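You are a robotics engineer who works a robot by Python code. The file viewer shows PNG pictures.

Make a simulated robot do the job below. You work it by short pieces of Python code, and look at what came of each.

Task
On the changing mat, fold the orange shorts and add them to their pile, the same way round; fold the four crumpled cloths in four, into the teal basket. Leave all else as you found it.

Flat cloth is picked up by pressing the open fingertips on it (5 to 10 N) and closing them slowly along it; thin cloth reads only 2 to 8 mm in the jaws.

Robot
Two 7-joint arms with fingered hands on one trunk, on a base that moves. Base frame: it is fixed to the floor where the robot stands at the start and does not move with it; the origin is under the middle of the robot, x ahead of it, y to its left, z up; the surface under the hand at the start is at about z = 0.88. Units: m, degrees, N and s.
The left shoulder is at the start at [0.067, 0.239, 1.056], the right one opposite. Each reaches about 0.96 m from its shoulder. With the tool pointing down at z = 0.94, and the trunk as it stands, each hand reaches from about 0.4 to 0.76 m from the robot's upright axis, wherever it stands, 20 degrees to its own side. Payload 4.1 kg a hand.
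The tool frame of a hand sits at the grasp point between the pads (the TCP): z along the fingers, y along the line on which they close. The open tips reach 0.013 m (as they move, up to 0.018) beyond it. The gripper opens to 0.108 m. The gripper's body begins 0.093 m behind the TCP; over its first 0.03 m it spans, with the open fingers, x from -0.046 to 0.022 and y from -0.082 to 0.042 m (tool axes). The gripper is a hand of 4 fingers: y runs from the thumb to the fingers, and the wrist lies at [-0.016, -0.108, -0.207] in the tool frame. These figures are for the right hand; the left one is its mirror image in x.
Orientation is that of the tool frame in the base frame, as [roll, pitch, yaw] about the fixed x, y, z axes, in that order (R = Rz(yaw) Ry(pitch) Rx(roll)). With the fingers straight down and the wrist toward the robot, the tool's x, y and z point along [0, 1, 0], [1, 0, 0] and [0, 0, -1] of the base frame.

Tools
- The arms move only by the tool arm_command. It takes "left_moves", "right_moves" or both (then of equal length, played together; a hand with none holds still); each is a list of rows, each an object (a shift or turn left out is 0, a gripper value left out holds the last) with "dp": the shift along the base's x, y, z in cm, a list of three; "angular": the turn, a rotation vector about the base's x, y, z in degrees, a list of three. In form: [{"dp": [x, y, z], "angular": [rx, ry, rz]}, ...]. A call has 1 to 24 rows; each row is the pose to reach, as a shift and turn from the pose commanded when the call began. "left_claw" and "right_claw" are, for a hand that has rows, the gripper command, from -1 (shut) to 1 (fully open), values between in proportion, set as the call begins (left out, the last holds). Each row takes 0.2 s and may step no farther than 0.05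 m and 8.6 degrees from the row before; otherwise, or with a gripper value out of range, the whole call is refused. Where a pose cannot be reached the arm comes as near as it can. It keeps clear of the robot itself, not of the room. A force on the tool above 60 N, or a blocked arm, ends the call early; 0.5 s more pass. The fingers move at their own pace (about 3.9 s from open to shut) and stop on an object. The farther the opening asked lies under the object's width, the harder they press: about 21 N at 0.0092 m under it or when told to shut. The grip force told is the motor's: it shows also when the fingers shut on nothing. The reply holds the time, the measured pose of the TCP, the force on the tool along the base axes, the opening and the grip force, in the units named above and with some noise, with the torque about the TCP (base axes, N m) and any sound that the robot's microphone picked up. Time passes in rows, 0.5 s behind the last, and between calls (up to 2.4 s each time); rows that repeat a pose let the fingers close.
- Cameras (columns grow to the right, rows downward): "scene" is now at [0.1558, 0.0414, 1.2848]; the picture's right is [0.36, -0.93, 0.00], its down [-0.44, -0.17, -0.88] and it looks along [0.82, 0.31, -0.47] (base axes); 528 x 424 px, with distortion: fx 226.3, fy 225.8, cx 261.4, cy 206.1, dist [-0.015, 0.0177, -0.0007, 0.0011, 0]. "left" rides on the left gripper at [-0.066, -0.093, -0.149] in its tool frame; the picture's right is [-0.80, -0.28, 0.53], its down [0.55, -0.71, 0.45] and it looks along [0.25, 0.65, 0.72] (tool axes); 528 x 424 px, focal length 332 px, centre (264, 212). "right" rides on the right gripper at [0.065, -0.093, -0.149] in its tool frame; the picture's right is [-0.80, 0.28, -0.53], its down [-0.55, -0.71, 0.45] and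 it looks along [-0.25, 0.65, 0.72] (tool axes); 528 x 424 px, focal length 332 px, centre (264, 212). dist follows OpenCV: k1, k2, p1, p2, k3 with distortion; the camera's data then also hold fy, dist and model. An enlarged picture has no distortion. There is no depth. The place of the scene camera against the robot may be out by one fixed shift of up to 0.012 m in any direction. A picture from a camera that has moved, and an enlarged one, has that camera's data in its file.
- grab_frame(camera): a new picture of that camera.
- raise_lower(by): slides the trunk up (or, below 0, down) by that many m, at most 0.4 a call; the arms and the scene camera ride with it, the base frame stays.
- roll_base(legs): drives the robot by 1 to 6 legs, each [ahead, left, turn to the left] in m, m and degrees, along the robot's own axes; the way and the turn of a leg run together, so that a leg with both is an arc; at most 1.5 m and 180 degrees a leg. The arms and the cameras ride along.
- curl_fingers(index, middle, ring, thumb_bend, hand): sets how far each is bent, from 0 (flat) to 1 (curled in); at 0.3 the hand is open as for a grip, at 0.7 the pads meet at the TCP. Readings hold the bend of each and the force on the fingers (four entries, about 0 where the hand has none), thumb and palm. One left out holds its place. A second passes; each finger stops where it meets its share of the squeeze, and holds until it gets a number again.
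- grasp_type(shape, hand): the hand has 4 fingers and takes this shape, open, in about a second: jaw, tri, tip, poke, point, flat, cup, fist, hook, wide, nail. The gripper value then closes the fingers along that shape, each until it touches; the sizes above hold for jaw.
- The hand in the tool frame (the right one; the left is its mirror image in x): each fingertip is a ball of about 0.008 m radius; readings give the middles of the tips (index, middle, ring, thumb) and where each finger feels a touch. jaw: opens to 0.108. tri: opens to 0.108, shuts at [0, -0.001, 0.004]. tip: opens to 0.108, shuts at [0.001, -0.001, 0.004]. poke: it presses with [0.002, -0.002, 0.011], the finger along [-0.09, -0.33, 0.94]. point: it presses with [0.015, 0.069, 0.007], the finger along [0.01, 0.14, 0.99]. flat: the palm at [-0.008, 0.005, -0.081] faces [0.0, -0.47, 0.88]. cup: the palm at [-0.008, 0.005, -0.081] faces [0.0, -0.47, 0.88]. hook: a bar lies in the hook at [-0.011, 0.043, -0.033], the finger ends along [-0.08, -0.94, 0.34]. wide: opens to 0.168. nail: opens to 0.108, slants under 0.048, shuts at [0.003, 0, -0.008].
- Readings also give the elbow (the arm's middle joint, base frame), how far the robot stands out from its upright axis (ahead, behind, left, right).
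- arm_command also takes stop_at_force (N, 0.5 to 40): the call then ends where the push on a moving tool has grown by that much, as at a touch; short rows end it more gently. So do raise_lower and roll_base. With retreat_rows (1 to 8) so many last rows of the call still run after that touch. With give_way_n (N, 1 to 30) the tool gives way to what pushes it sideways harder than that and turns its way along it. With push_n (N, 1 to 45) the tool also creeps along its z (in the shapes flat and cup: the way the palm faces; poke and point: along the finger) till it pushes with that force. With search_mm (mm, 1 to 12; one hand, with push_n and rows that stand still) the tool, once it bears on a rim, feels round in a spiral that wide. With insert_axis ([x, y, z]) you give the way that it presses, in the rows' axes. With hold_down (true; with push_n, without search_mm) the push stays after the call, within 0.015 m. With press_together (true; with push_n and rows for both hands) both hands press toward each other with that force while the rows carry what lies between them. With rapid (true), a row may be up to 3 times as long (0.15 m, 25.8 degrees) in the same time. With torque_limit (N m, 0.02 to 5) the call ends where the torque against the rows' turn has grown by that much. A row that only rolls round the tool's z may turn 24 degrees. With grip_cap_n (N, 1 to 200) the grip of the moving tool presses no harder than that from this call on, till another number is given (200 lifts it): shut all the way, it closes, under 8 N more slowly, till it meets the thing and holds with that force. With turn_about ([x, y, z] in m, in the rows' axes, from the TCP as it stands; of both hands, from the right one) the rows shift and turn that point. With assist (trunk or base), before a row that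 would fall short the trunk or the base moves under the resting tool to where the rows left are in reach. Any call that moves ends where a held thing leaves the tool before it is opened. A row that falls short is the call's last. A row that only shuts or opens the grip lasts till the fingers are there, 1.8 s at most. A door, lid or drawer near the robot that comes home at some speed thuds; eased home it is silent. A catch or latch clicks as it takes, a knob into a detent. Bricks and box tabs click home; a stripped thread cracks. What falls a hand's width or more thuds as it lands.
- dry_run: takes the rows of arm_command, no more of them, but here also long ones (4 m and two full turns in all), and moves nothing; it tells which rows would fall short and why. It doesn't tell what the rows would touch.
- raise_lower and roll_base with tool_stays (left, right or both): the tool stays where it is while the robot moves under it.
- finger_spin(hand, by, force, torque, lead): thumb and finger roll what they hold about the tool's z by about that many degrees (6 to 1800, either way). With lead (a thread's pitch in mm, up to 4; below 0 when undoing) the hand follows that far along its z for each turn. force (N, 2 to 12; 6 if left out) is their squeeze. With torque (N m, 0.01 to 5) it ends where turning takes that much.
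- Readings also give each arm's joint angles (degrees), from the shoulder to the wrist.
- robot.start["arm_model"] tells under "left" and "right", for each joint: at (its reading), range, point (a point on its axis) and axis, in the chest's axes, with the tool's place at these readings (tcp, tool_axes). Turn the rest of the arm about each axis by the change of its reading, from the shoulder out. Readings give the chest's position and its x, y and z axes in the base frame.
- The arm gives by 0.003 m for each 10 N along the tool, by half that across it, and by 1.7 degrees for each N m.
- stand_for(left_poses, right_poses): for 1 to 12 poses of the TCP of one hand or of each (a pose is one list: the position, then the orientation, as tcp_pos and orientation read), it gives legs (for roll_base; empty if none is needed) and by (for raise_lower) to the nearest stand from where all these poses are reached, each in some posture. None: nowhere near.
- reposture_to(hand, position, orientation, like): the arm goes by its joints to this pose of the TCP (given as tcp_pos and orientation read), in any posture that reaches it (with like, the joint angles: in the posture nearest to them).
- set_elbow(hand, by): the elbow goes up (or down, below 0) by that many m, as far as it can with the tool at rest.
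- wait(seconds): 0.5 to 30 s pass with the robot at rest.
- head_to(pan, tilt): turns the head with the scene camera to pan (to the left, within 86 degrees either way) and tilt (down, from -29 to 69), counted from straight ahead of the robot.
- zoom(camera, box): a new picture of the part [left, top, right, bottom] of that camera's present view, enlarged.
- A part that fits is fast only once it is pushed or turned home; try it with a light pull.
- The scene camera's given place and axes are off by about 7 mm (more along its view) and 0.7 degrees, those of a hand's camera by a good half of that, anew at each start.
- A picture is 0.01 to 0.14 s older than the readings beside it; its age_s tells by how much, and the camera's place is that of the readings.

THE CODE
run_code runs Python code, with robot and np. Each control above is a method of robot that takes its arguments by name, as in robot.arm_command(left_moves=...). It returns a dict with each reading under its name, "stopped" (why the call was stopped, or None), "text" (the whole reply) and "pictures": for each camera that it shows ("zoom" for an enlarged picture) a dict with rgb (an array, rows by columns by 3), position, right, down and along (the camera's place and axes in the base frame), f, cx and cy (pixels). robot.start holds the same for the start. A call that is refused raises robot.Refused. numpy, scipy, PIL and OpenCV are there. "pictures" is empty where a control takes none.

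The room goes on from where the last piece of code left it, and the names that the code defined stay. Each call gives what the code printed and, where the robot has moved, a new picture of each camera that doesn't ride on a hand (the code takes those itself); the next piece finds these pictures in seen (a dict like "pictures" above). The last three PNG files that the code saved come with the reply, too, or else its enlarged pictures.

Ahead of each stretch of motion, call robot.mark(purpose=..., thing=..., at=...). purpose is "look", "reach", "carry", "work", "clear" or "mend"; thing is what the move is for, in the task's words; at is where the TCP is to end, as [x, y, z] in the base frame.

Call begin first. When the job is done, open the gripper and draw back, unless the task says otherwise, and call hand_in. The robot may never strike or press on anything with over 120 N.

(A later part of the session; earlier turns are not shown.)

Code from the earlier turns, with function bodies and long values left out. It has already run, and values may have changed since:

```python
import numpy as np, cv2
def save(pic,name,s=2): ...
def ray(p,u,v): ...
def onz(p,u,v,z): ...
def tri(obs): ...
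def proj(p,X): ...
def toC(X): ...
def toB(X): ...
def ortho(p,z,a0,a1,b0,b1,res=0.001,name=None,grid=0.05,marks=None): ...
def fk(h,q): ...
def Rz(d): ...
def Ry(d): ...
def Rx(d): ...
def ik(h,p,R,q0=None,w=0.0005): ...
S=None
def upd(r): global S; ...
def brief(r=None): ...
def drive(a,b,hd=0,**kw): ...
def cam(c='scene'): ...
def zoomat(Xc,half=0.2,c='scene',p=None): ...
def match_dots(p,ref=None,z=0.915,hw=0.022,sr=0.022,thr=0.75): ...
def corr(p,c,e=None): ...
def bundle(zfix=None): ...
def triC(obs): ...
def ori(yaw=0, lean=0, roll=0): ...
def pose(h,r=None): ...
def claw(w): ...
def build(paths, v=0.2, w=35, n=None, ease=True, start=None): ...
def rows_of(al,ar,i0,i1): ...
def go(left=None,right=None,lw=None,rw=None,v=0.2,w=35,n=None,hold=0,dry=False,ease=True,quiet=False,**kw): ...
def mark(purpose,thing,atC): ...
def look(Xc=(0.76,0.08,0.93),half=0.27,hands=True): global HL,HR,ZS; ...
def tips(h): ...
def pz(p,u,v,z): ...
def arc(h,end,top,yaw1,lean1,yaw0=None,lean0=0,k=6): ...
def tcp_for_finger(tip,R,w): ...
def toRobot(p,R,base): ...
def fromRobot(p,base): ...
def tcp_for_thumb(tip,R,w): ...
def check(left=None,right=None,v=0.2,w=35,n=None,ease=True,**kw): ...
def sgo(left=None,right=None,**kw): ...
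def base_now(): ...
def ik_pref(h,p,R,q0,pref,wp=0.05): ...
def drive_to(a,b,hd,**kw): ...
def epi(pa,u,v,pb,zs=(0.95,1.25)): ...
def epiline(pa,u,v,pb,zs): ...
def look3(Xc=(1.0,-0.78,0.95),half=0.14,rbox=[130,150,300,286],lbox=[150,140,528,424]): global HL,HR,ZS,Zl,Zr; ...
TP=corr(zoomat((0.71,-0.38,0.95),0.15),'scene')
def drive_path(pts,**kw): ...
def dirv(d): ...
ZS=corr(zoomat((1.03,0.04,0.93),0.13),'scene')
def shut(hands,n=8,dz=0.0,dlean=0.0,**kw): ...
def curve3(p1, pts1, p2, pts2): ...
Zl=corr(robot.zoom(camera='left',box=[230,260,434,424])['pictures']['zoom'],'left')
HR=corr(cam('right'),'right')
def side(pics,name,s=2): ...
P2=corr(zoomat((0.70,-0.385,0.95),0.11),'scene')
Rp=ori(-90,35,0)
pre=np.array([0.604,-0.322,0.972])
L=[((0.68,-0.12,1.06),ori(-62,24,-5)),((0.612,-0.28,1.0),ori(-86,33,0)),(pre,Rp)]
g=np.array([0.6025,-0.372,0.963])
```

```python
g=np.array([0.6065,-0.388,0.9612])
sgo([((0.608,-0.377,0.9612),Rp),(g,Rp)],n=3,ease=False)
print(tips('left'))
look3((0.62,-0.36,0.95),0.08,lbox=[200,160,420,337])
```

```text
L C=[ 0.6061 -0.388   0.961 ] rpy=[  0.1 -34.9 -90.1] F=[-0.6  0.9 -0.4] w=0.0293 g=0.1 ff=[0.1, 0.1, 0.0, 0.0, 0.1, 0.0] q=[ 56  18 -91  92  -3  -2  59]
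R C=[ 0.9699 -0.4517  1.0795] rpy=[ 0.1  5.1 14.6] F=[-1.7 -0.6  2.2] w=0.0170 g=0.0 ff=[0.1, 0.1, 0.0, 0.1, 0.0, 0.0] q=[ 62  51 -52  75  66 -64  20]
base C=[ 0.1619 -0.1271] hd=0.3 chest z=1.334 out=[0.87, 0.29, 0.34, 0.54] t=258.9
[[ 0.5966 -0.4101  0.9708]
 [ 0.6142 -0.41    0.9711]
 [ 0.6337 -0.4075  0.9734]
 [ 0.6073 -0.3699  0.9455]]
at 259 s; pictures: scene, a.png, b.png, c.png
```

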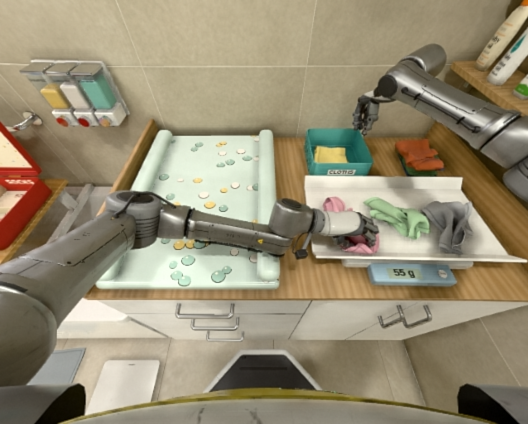

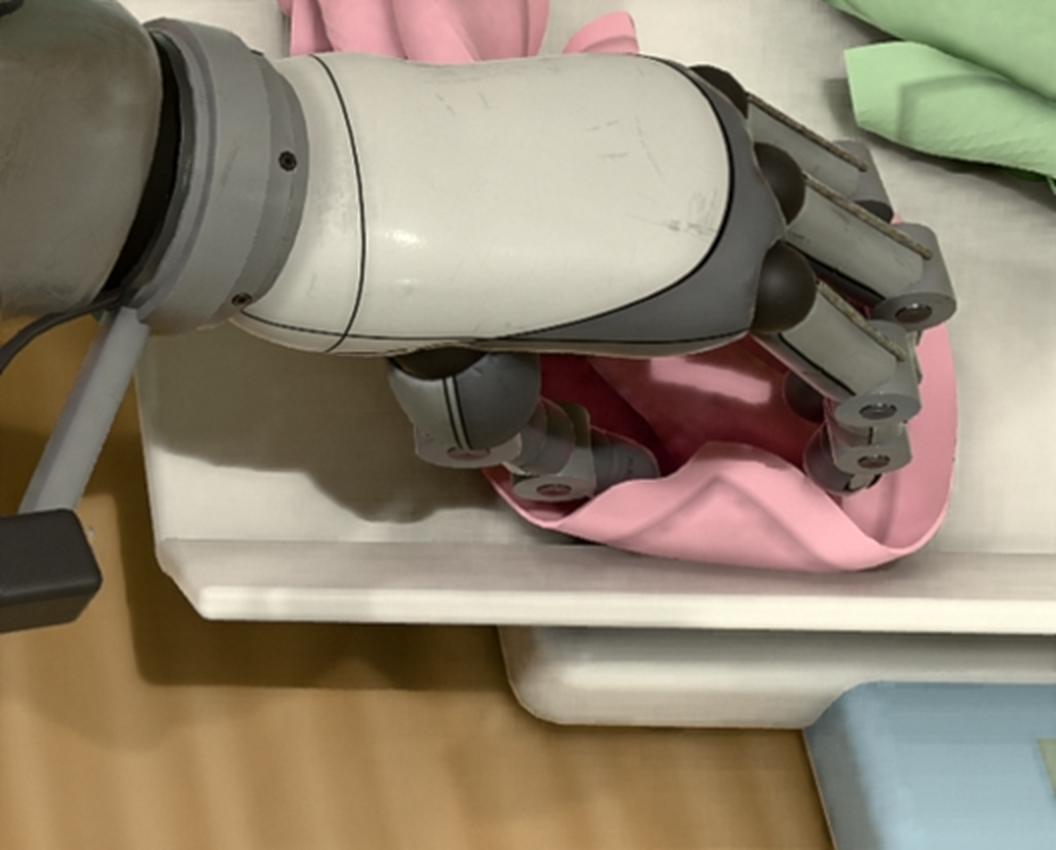

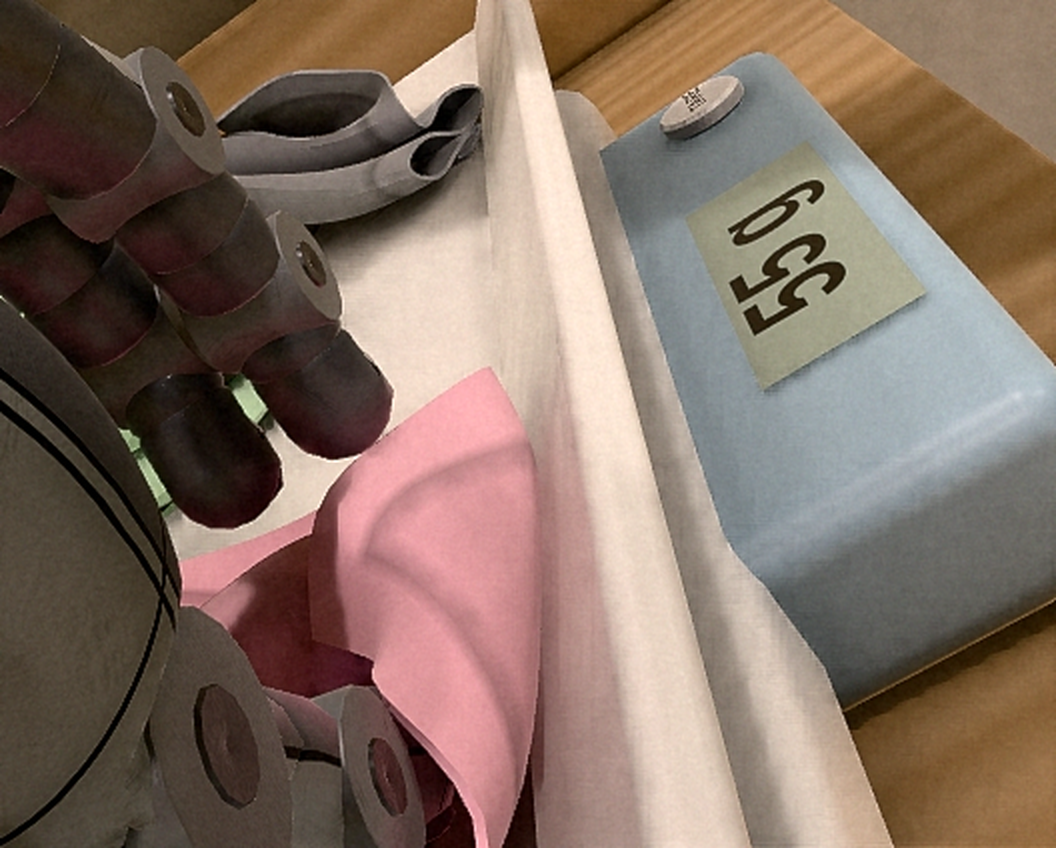

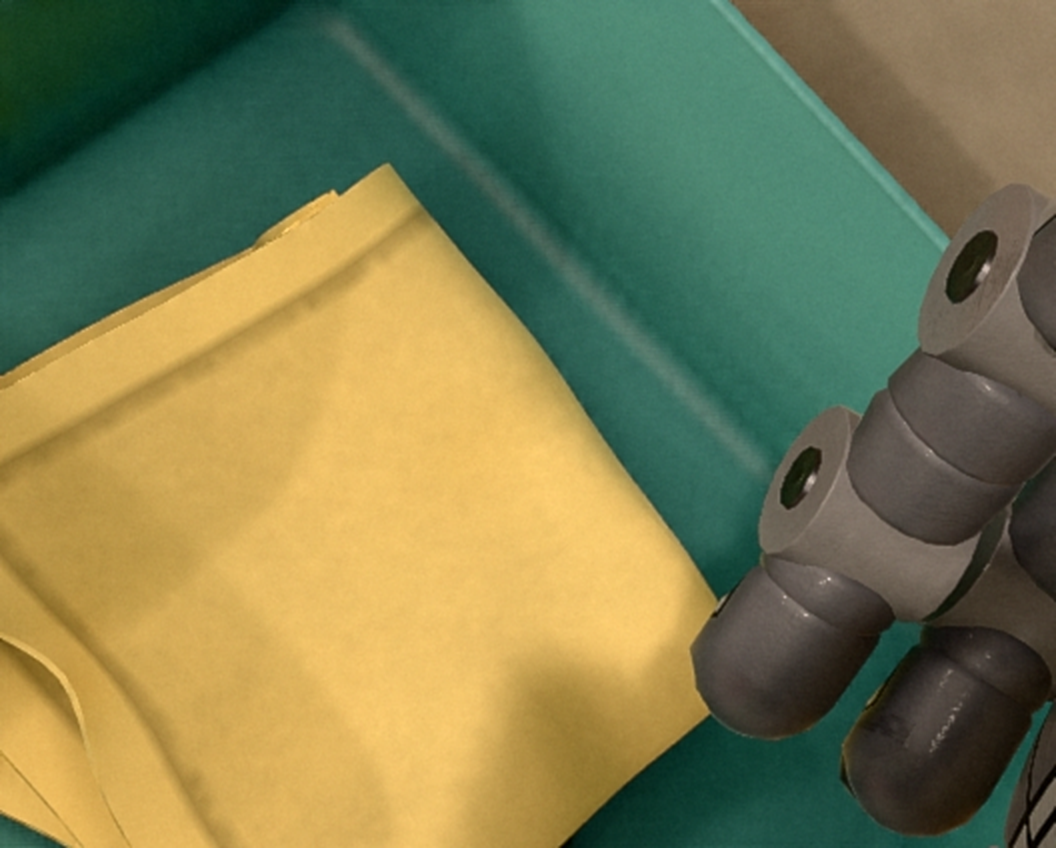

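```python
print(triC([(ZS,735,443),(Zl,313,640)]),triC([(ZS,715,478),(Zl,368,553)]),triC([(ZS,850,570),(Zl,491,367)]))
def epi(p1,u,v,p2,z0=0.93,z1=0.99): return [(round(z,3),(proj(p2,toB(pz(p1,u,v,z)))[0]*2).round().tolist()) for z in np.linspace(z0,z1,7)]
print(epi(ZS,735,443,Zl));print(epi(ZS,715,478,Zl));print(epi(ZS,660,478,Zl));print(epi(ZS,620,483,Zl))
Z2=corr(zoomat((0.60,-0.385,0.955),0.03),'scene');save(Z2,'a.png')
Zl2=corr(robot.zoom(camera='left',box=[235,235,345,323])['pictures']['zoom'],'left');save(Zl2,'b.png')
```

```text
(array([ 0.6165, -0.401 ,  0.947 ]), array([0.0013, 0.0013])) (array([ 0.5995, -0.3881,  0.9593]), array([0.0001, 0.0001])) (array([ 0.5776, -0.4117,  0.961 ]), array([0.0018, 0.0018]))
[(np.float64(0.93), [354.0, 720.0]), (np.float64(0.94), [341.0, 669.0]), (np.float64(0.95), [327.0, 615.0]), (np.float64(0.96), [311.0, 556.0]), (np.float64(0.97), [295.0, 492.0]), (np.float64(0.98), [277.0, 422.0]), (np.float64(0.99), [257.0, 346.0])]
[(np.float64(0.93), [409.0, 719.0]), (np.float64(0.94), [396.0, 666.0]), (np.float64(0.95), [383.0, 609.0]), (np.float64(0.96), [368.0, 548.0]), (np.float64(0.97), [353.0, 480.0]), (np.float64(0.98), [335.0, 407.0]), (np.float64(0.99), [316.0, 326.0])]
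[(np.float64(0.93), [408.0, 783.0]), (np.float64(0.94), [395.0, 728.0]), (np.float64(0.95), [380.0, 669.0]), (np.float64(0.96), [365.0, 605.0]), (np.float64(0.97), [348.0, 534.0]), (np.float64(0.98), [329.0, 457.0]), (np.float64(0.99), [308.0, 372.0])]
[(np.float64(0.93), [416.0, 831.0]), (np.float64(0.94), [403.0, 775.0]), (np.float64(0.95), [388.0, 714.0]), (np.float64(0.96), [372.0, 647.0]), (np.float64(0.97), [354.0, 574.0]), (np.float64(0.98), [334.0, 493.0]), (np.float64(0.99), [312.0, 404.0])]
at 259 s; pictures: a.png, b.png
```

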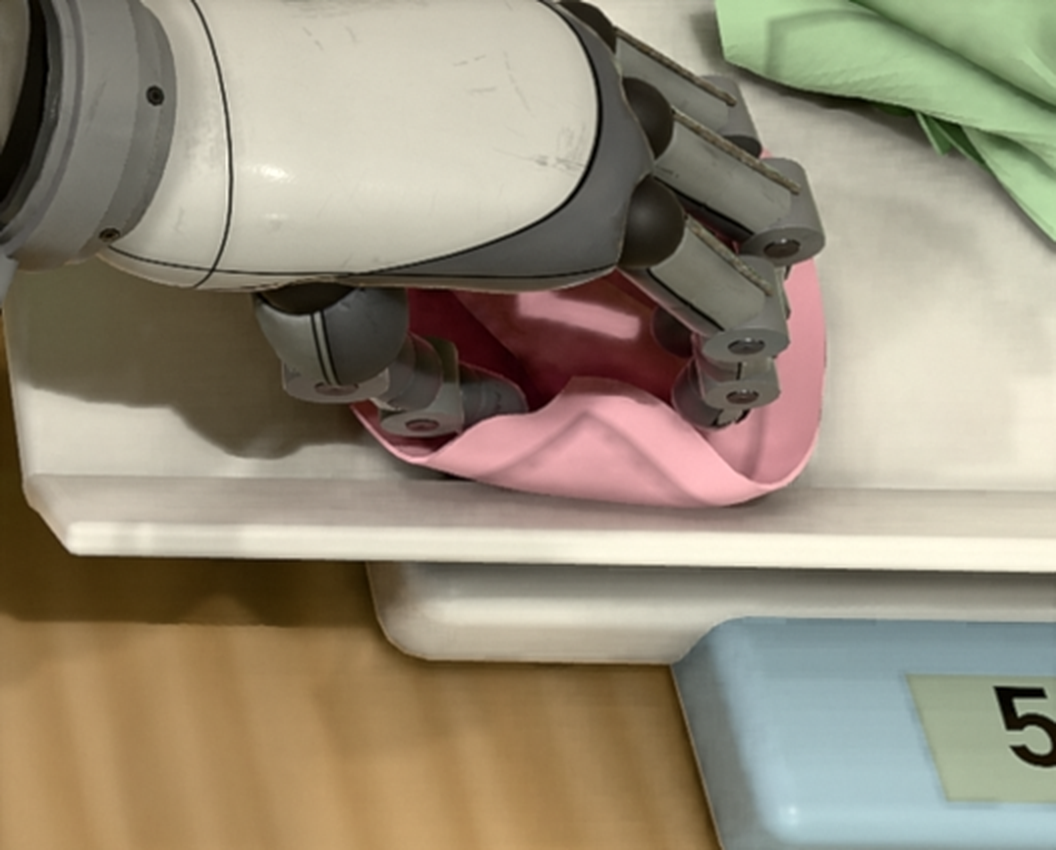

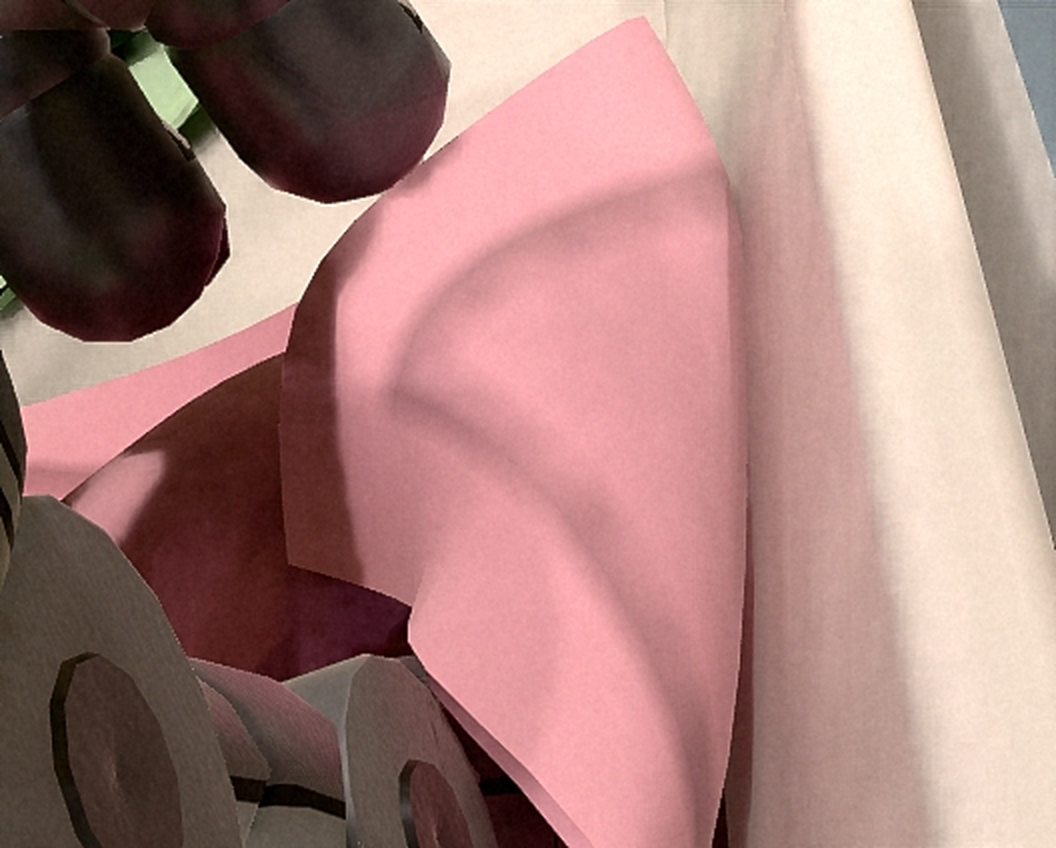

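```python
sgo([(np.array([0.6005,-0.389,0.9605]),Rp)],lw=0,n=3,hold=4,ease=False)
print(tips('left'))
Z2=corr(zoomat((0.60,-0.385,0.955),0.03),'scene');save(Z2,'a.png')
Zl2=corr(robot.zoom(camera='left',box=[225,225,355,329])['pictures']['zoom'],'left');save(Zl2,'b.png')
```

```text
L C=[ 0.6001 -0.3893  0.9608] rpy=[  0.  -34.9 -90.1] F=[-0.9  0.  -0.6] w=0.0000 g=18.6 ff=[0.1, 0.1, 0.0, 0.0, 0.1, 0.0] q=[ 56  18 -91  93  -4  -3  59]
R C=[ 0.9699 -0.4517  1.0794] rpy=[ 0.1  5.1 14.6] F=[-1.6 -0.6  2.3] w=0.0170 g=0.0 ff=[0.0, 0.1, 0.0, 0.1, 0.0, 0.0] q=[ 62  51 -52  75  66 -64  20]
base C=[ 0.1619 -0.1271] hd=0.3 chest z=1.334 out=[0.87, 0.29, 0.34, 0.54] t=260.8
[[ 0.59   -0.3955  0.9599]
 [ 0.6087 -0.3938  0.9578]
 [ 0.6279 -0.3893  0.9593]
 [ 0.5995 -0.3857  0.953 ]]
at 261 s; pictures: scene, a.png, b.png
```

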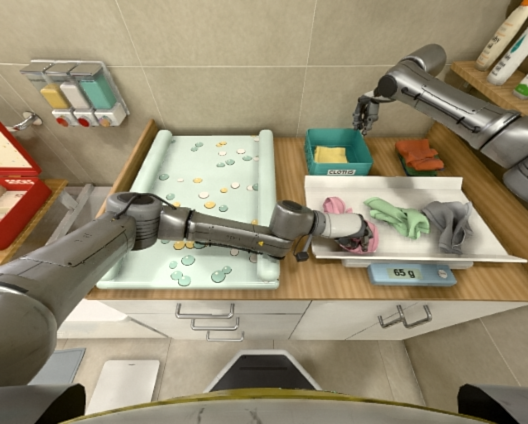

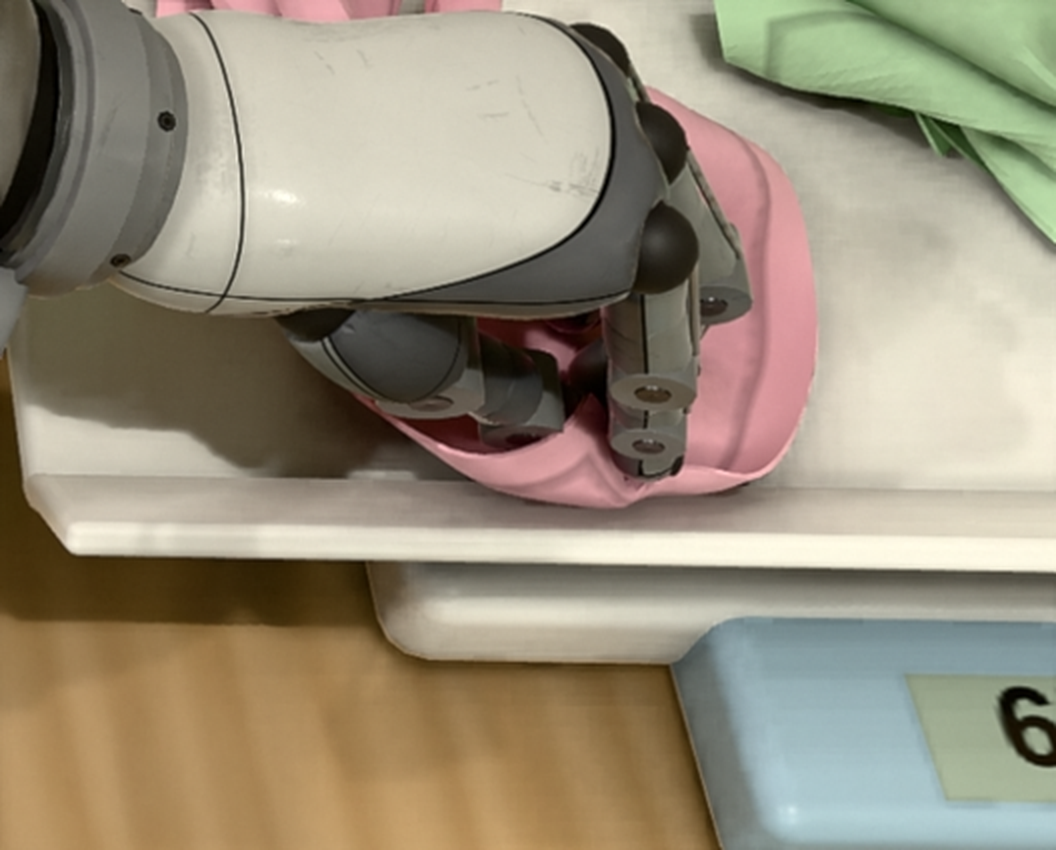

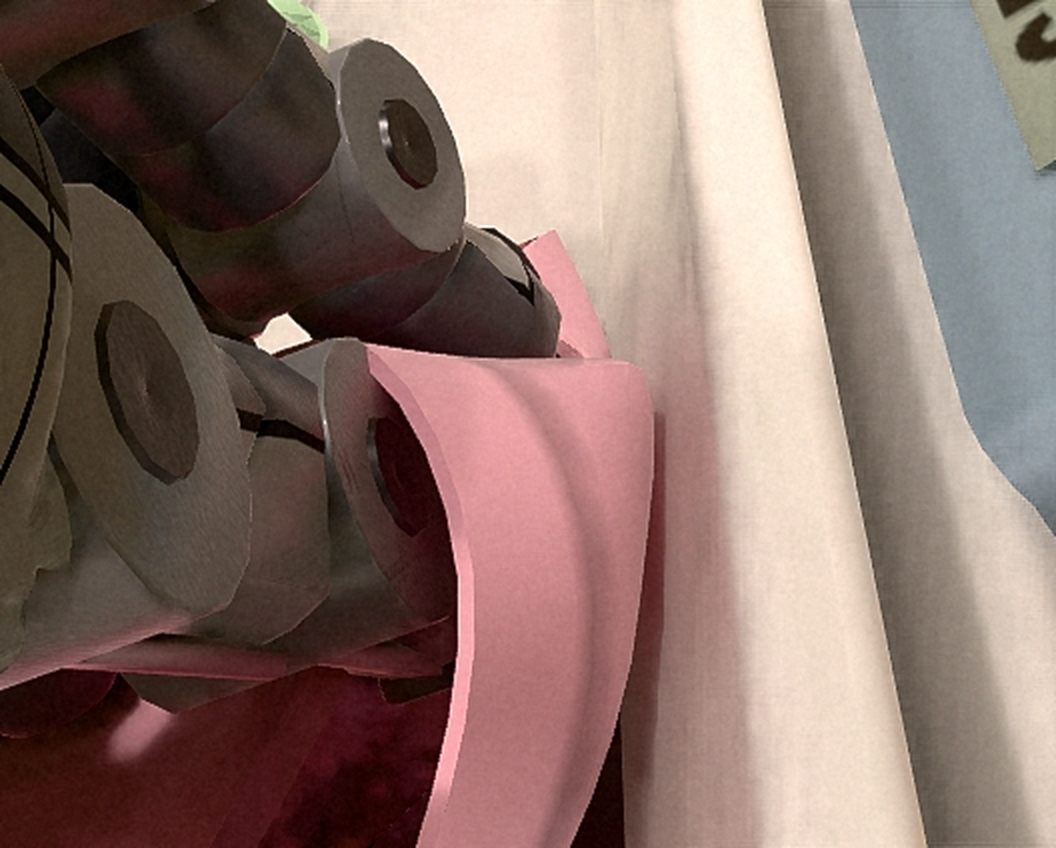

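```python
p,R=pose('left')
e=p+[0.015,0.02,0.10]
mark('carry','pink cloth',e)
sgo([(e,ori(-85,30,-5))],v=0.13)
look((0.65,-0.36,1.0),0.15)
bs=base_now();ql=np.array(S['left_joint angles'])
for yaw in [30,50,70]:
    for lean,roll in [(0,-45),(15,-45),(15,-25),(-15,-45),(0,-65)]:
        T=np.array([0.80,-0.03,1.285]);Rr=ori(yaw,lean,roll)
        q,e1,e2=ik('left',*toRobot(T,Rr,bs),np.array([80,40,-80,110,40,-70,130]))
        print(yaw,lean,roll,q.round(),round(e1,4),round(e2,1))
```

```text
L C=[ 0.6153 -0.3688  1.0608] rpy=[ -5.2 -30.1 -84.8] F=[-1.3  0.9  0.3] w=0.0000 g=21.1 ff=[0.1, 0.0, 0.0, 0.0, 0.0, 0.0] q=[ 73  25 -94 106   8 -10  70]
R C=[ 0.97   -0.4517  1.0794] rpy=[ 0.1  5.1 14.6] F=[-1.8 -0.5  2.2] w=0.0170 g=0.1 ff=[0.0, 0.1, 0.0, 0.0, 0.0, 0.0] q=[ 62  51 -52  75  66 -64  20]
base C=[ 0.1619 -0.1271] hd=0.3 chest z=1.334 out=[0.87, 0.29, 0.35, 0.54] t=262.3
30 0 -45 [ 74.  64. -65. 134.  39. -75. 139.] 0.0 0.0
30 15 -45 [ 74.  63. -72. 136.  20. -79. 139.] 0.0 0.0
30 15 -25 [ 94.  59. -84. 133.  41. -89. 134.] 0.0 0.0
30 -15 -45 [ 74.  65. -58. 129.  58. -71. 136.] 0.0 0.0
30 0 -65 [ 55.  62. -55. 135.  16. -64. 147.] 0.0 0.0
50 0 -45 [ 81.  56. -71. 135.  39. -98. 158.] 0.0 0.0
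50 15 -45 [  90.   55.  -88.  136.   28. -102.  161.] 0.0 0.0
50 15 -25 [110.  50. -98. 129.  56. -99. 157.] 0.0 0.0
50 -15 -45 [ 73.  55. -56. 132.  50. -95. 156.] 0.0 0.0
50 0 -65 [ 61.  51. -61. 136.   9. -96. 158.] 0.0 0.0
70 0 -45 [  85.   49.  -72.  130.   45. -113.  170.] 0.0079 4.3
70 15 -45 [  96.   48.  -89.  130.   43. -113.  170.] 0.0112 6.2
70 15 -25 [ 110.   41.  -94.  120.   71. -113.  170.] 0.0 0.0
70 -15 -45 [  74.   47.  -56.  130.   48. -113.  170.] 0.005 2.8
70 0 -65 [  68.   45.  -69.  133.    9. -113.  170.] 0.0093 5.1
at 263 s; pictures: scene, a.png, b.png, c.png
```

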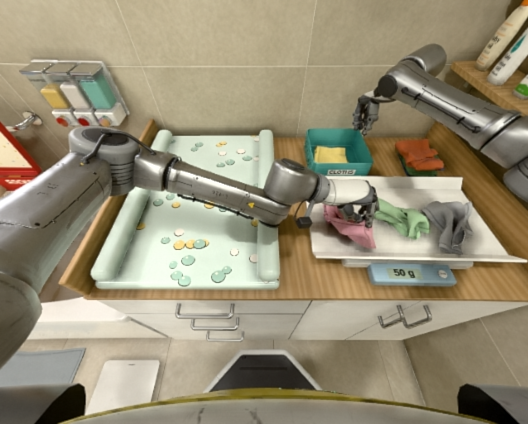

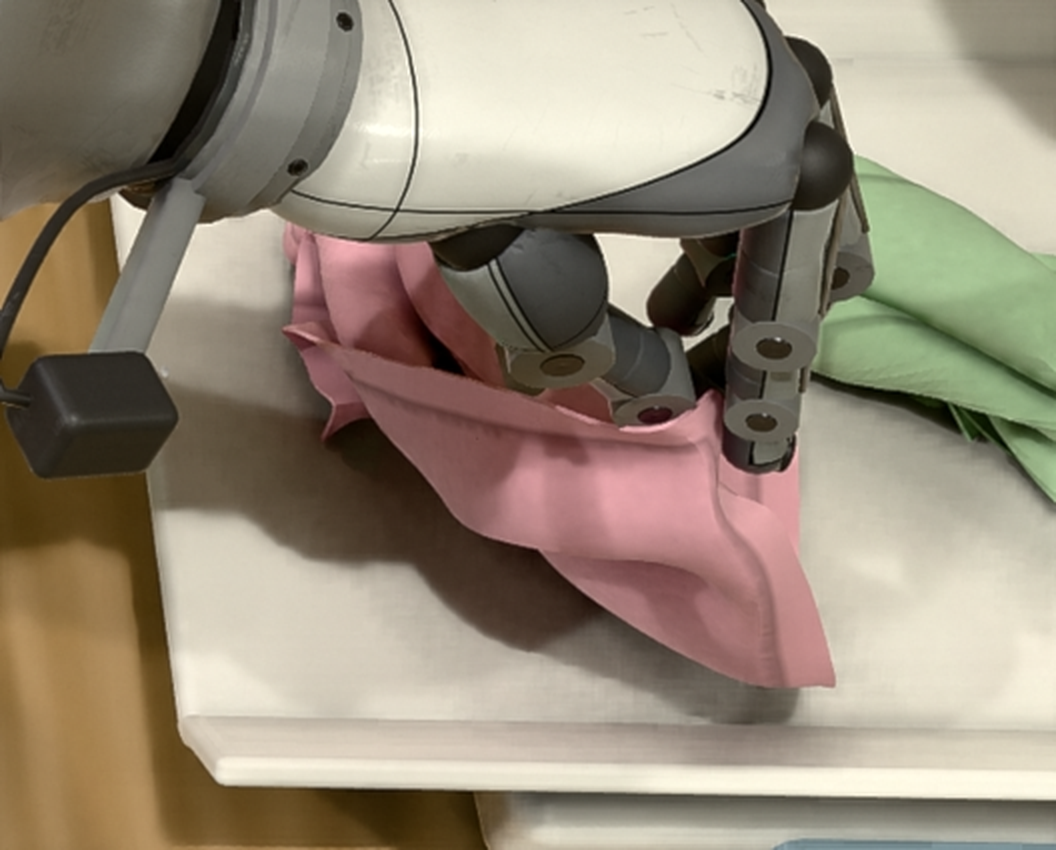

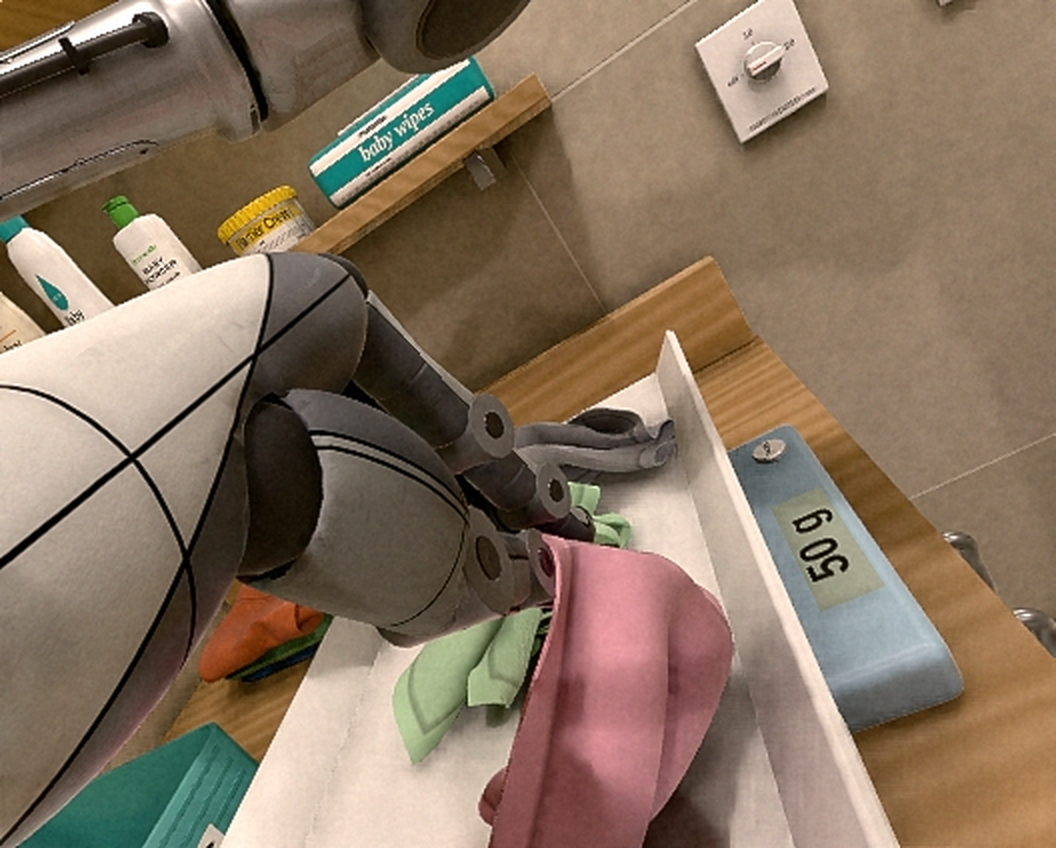

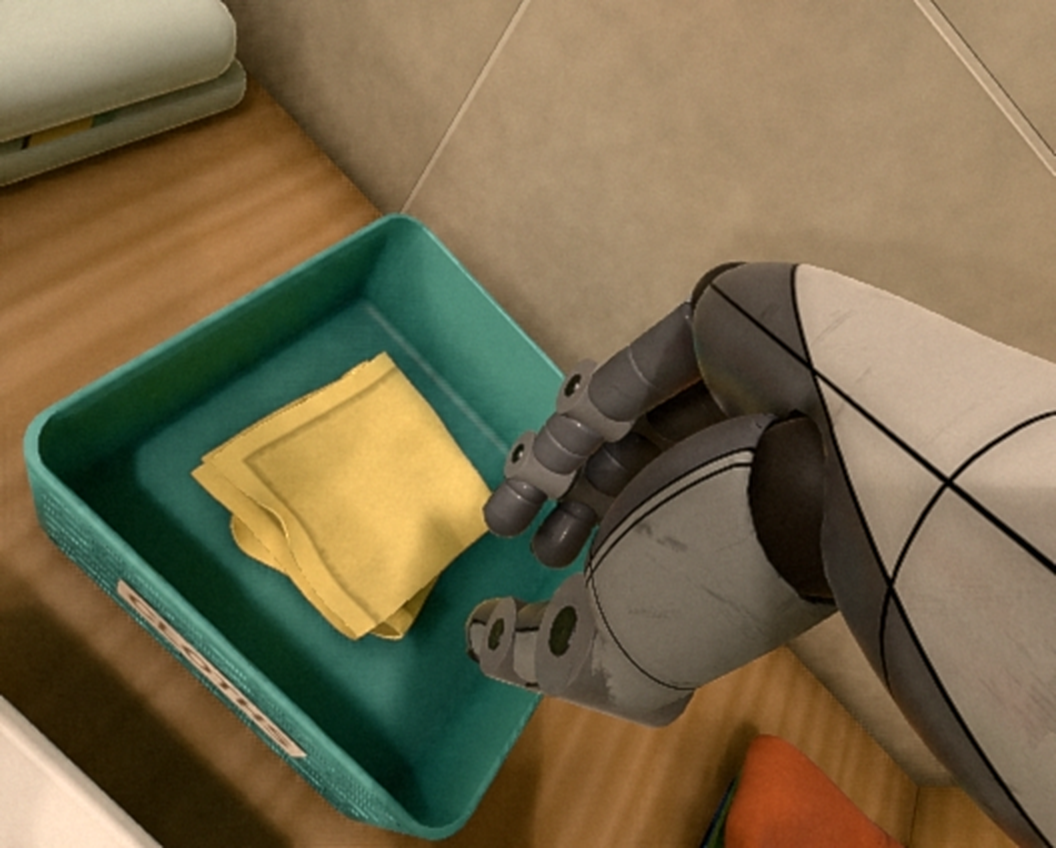

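```python
pr,Rr=pose('right')
eL=np.array([0.80,-0.01,1.285]);eR=np.array([0.75,-0.19,1.09])
L=[((0.655,-0.32,1.24),ori(-58,20,-18)),((0.73,-0.16,1.29),ori(-5,12,-30)),(eL,ori(45,5,-35))]
Rr_=[(pr+[-0.01,0,0.005],ori(12,-4,4)),((0.88,-0.38,1.10),ori(-8,0,32)),(eR,ori(-35,0,65))]
mark('carry','pink cloth',eL)
sgo(L,Rr_,rw=0.02,v=0.18,w=36)
print(toC(S['left_elbow']),toC(S['right_elbow']))
look((0.80,-0.02,1.10),0.2)
```

```text
L C=[ 0.8002 -0.0097  1.2852] rpy=[-34.8  -4.9  44.9] F=[-0.2  1.2 -0.4] w=0.0000 g=21.1 ff=[0.0, 0.1, 0.1, 0.1, 0.0, 0.0] q=[ 97  62 -87 134  48 -89 153]
R C=[ 0.7501 -0.1887  1.0907] rpy=[ 64.7   0.  -35.4] F=[-3.  -0.9  2.2] w=0.0186 g=0.0 ff=[0.1, 0.0, 0.0, 0.1, 0.1, 0.0] q=[ 12  20 -38 128 -16 -64 112]
base C=[ 0.1619 -0.1271] hd=0.3 chest z=1.334 out=[0.66, 0.29, 0.53, 0.42] t=268.1
[0.5441 0.331  1.468 ] [ 0.3371 -0.4716  0.98  ]
at 269 s; pictures: scene, a.png, b.png, c.png
```

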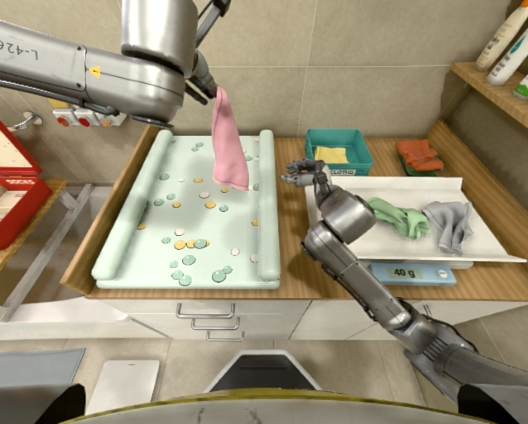

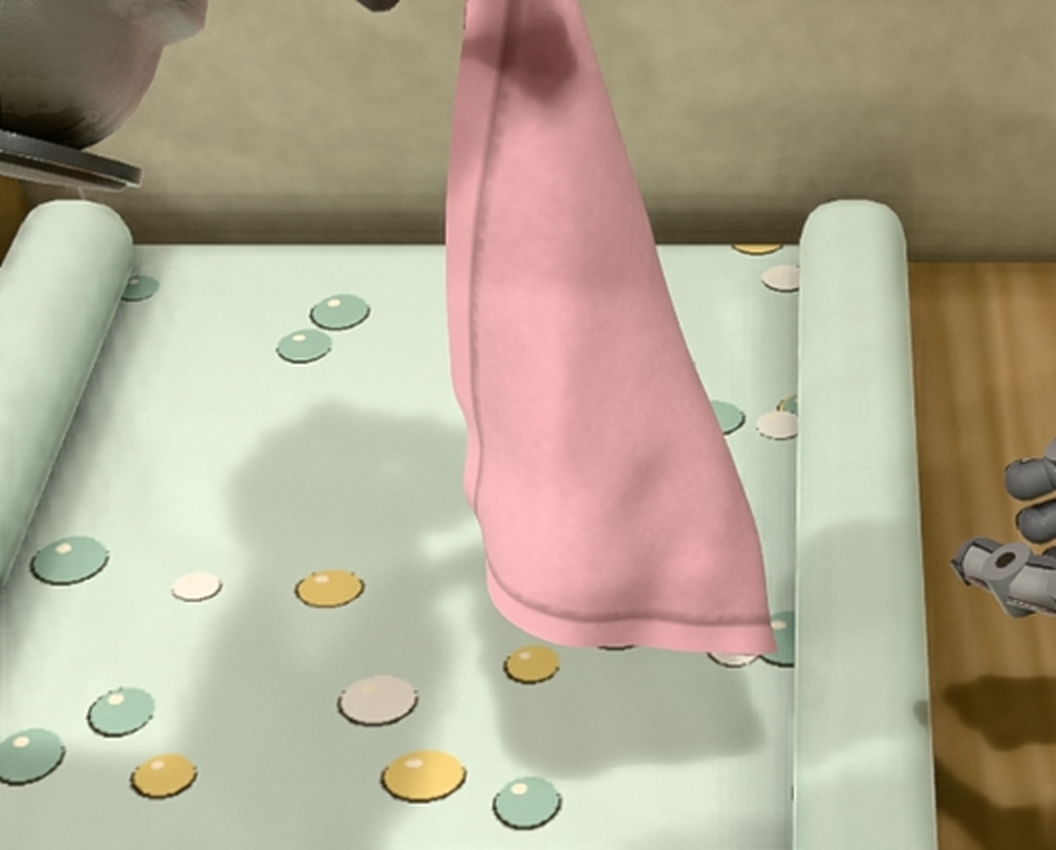

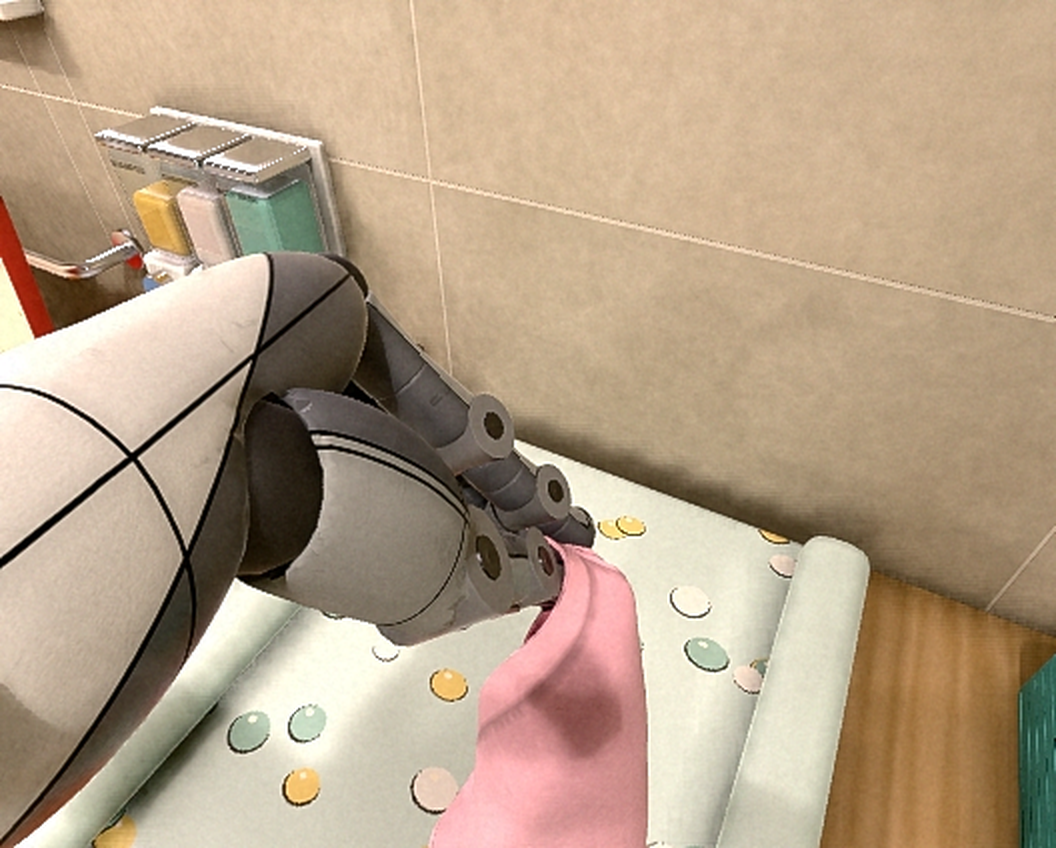

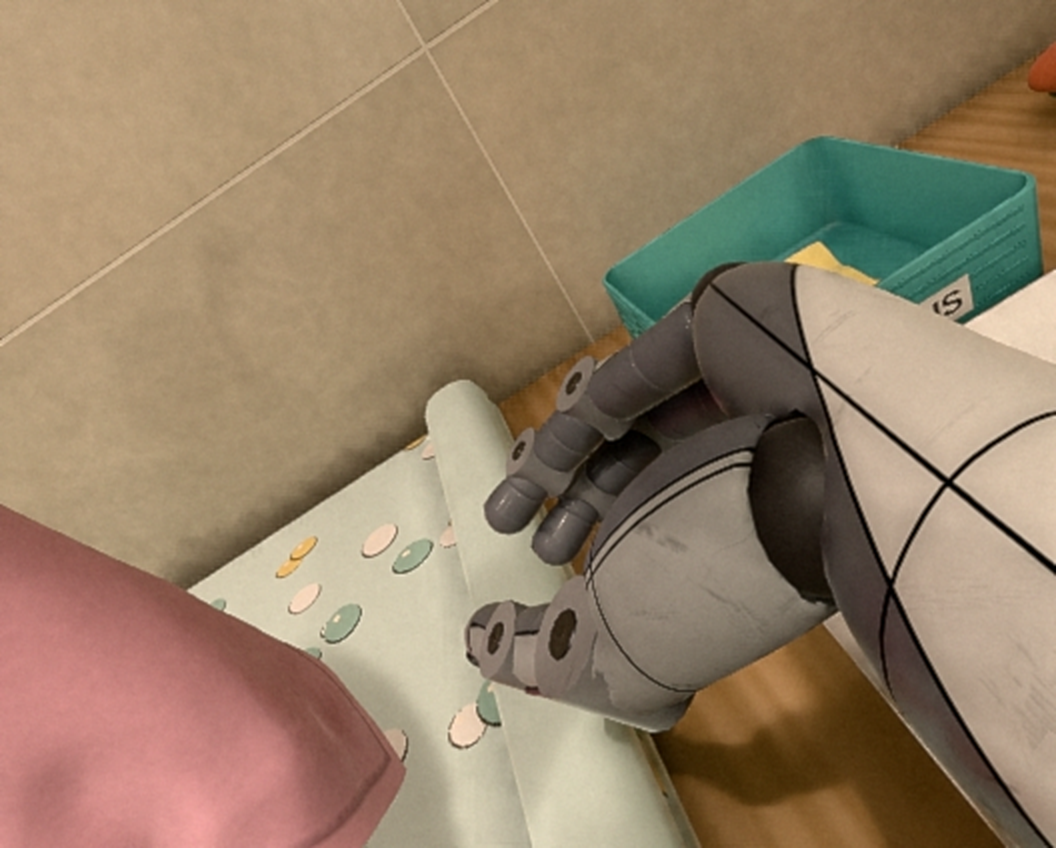

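```python
print(triC([(ZS,776,652),(HR,404,767)]))
for uv in [(465,490),(490,590),(600,648),(447,300)]:
    print(uv,[pz(ZS,*uv,z) for z in (1.03,1.06,1.09)])
Z2=corr(zoomat((0.80,-0.01,1.24),0.08),'scene');save(Z2,'a.png')
Z3=corr(zoomat((0.78,0.0,1.07),0.08),'scene');save(Z3,'c.png')
Zl2=corr(robot.zoom(camera='left',box=[170,230,411,424])['pictures']['zoom'],'left');save(Zl2,'b.png')
```

```text
(array([ 0.7658, -0.1017,  1.0177]), array([0.0045, 0.0045]))
(465, 490) [array([0.8385, 0.027 , 1.03  ]), array([0.8054, 0.0179, 1.06  ]), array([0.7722, 0.0088, 1.09  ])]
(490, 590) [array([0.781 , 0.0097, 1.03  ]), array([0.7514, 0.0017, 1.06  ]), array([ 0.7218, -0.0064,  1.09  ])]
(600, 648) [array([ 0.7503, -0.0359,  1.03  ]), array([ 0.7226, -0.0411,  1.06  ]), array([ 0.6949, -0.0464,  1.09  ])]
(447, 300) [array([0.9664, 0.0518, 1.03  ]), array([0.9253, 0.0412, 1.06  ]), array([0.8843, 0.0305, 1.09  ])]
at 273 s; pictures: a.png, c.png, b.png
```

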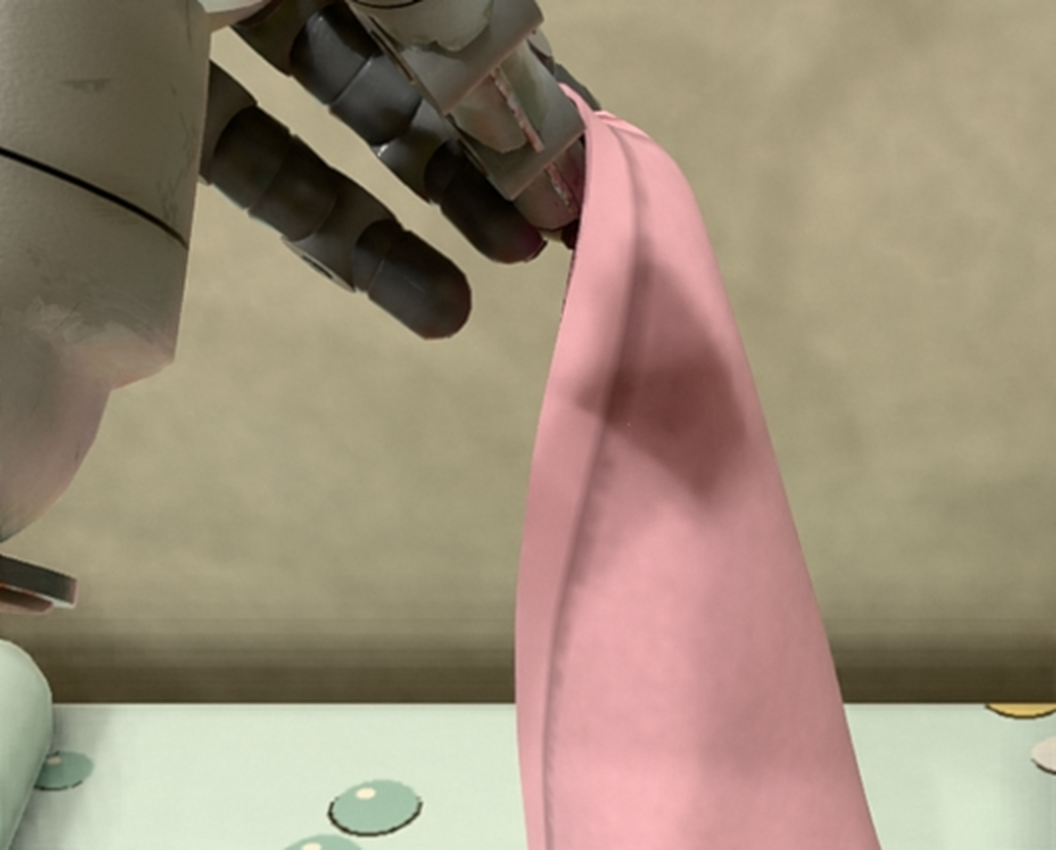

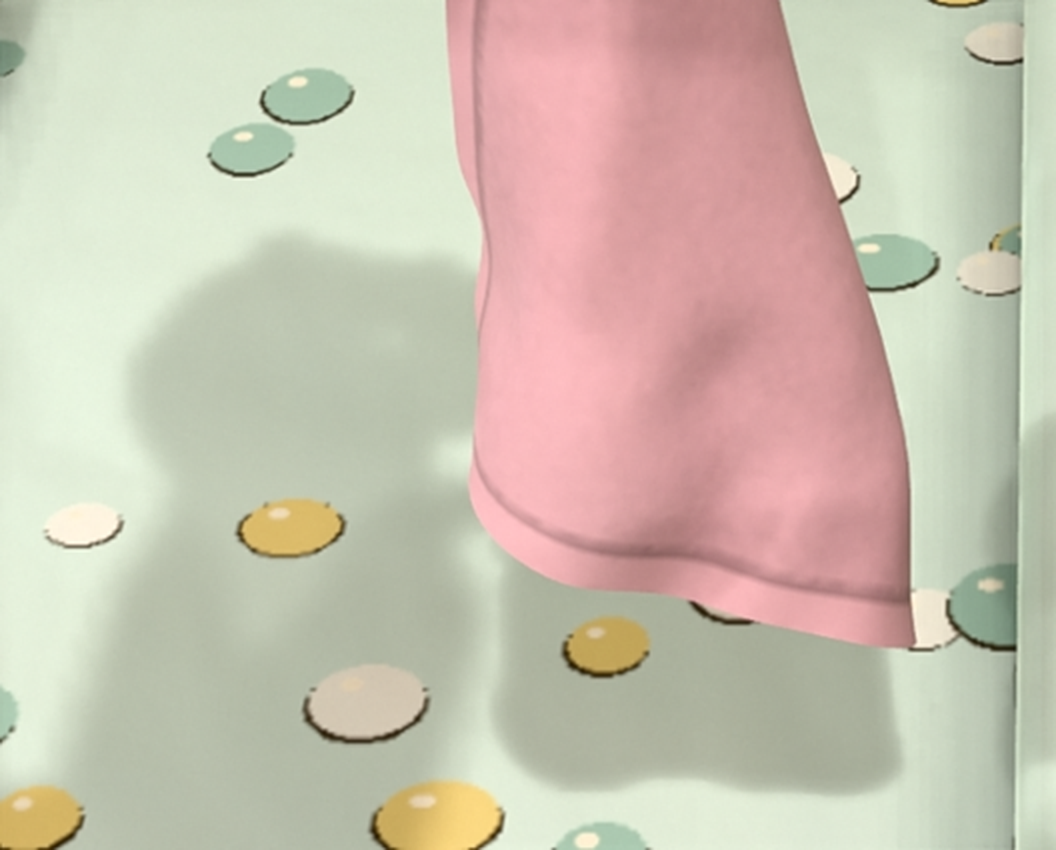

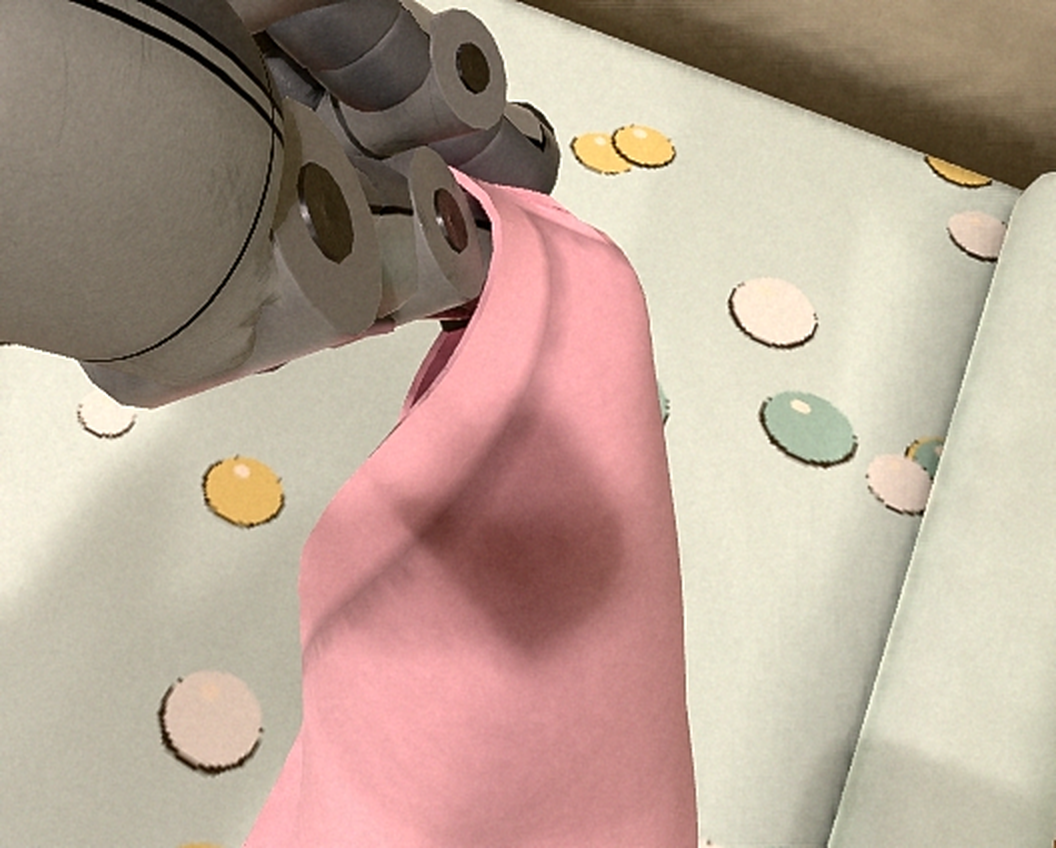

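```python
bs=base_now();ql=np.array(S['left_joint angles'])
for yaw in [15,30,45]:
    for lean,roll in [(10,0),(10,20),(25,20),(10,35),(30,35)]:
        T=np.array([0.80,-0.01,1.275]);Rr=ori(yaw,lean,roll)
        q,e1,e2=ik('left',*toRobot(T,Rr,bs),ql)
        print(yaw,lean,roll,q.round(),round(e1,4),round(e2,1),check(left=[(T,Rr)]))
```

```text
15 10 0 [105.  57. -91. 126.  59. -85. 109.] 0.0 0.0 True
15 10 20 [ 109.   46.  -94.  118.   67. -100.  101.] 0.0 0.0 True
15 25 20 [ 109.   44. -100.  124.   53. -106.  112.] 0.0 0.0 True
15 10 35 [ 113.   38. -100.  111.   71. -107.   95.] 0.0 0.0 True
15 30 35 [ 116.   34. -110.  118.   61. -113.  113.] 0.0 0.0 True
30 10 0 [106.  51. -90. 122.  66. -97. 121.] 0.0 0.0 True
30 10 20 [ 111.   41.  -95.  110.   76. -107.  110.] 0.0 0.0 True
30 25 20 [ 113.   38. -102.  116.   67. -112.  121.] 0.0 0.0 True
30 10 35 [ 115.   33. -102.  101.   83. -112.  102.] 0.0 0.0 True
30 30 35 [ 121.   26. -114.  107.   78. -113.  119.] 0.0 0.0 True
45 10 0 [ 109.   46.  -93.  116.   75. -104.  133.] 0.0 0.0 True
45 10 20 [ 114.   36.  -99.  101.   87. -110.  119.] 0.0 0.0 True
45 25 20 [ 118.   31. -107.  105.   83. -113.  128.] 0.0 0.0 True
45 10 35 [ 118.   27. -108.   89.   95. -113.  107.] 0.0 0.0 True
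45 30 35 [ 124.   19. -120.   93.   94. -113.  120.] 0.0 0.0 True
at 274 s; pictures: scene
```

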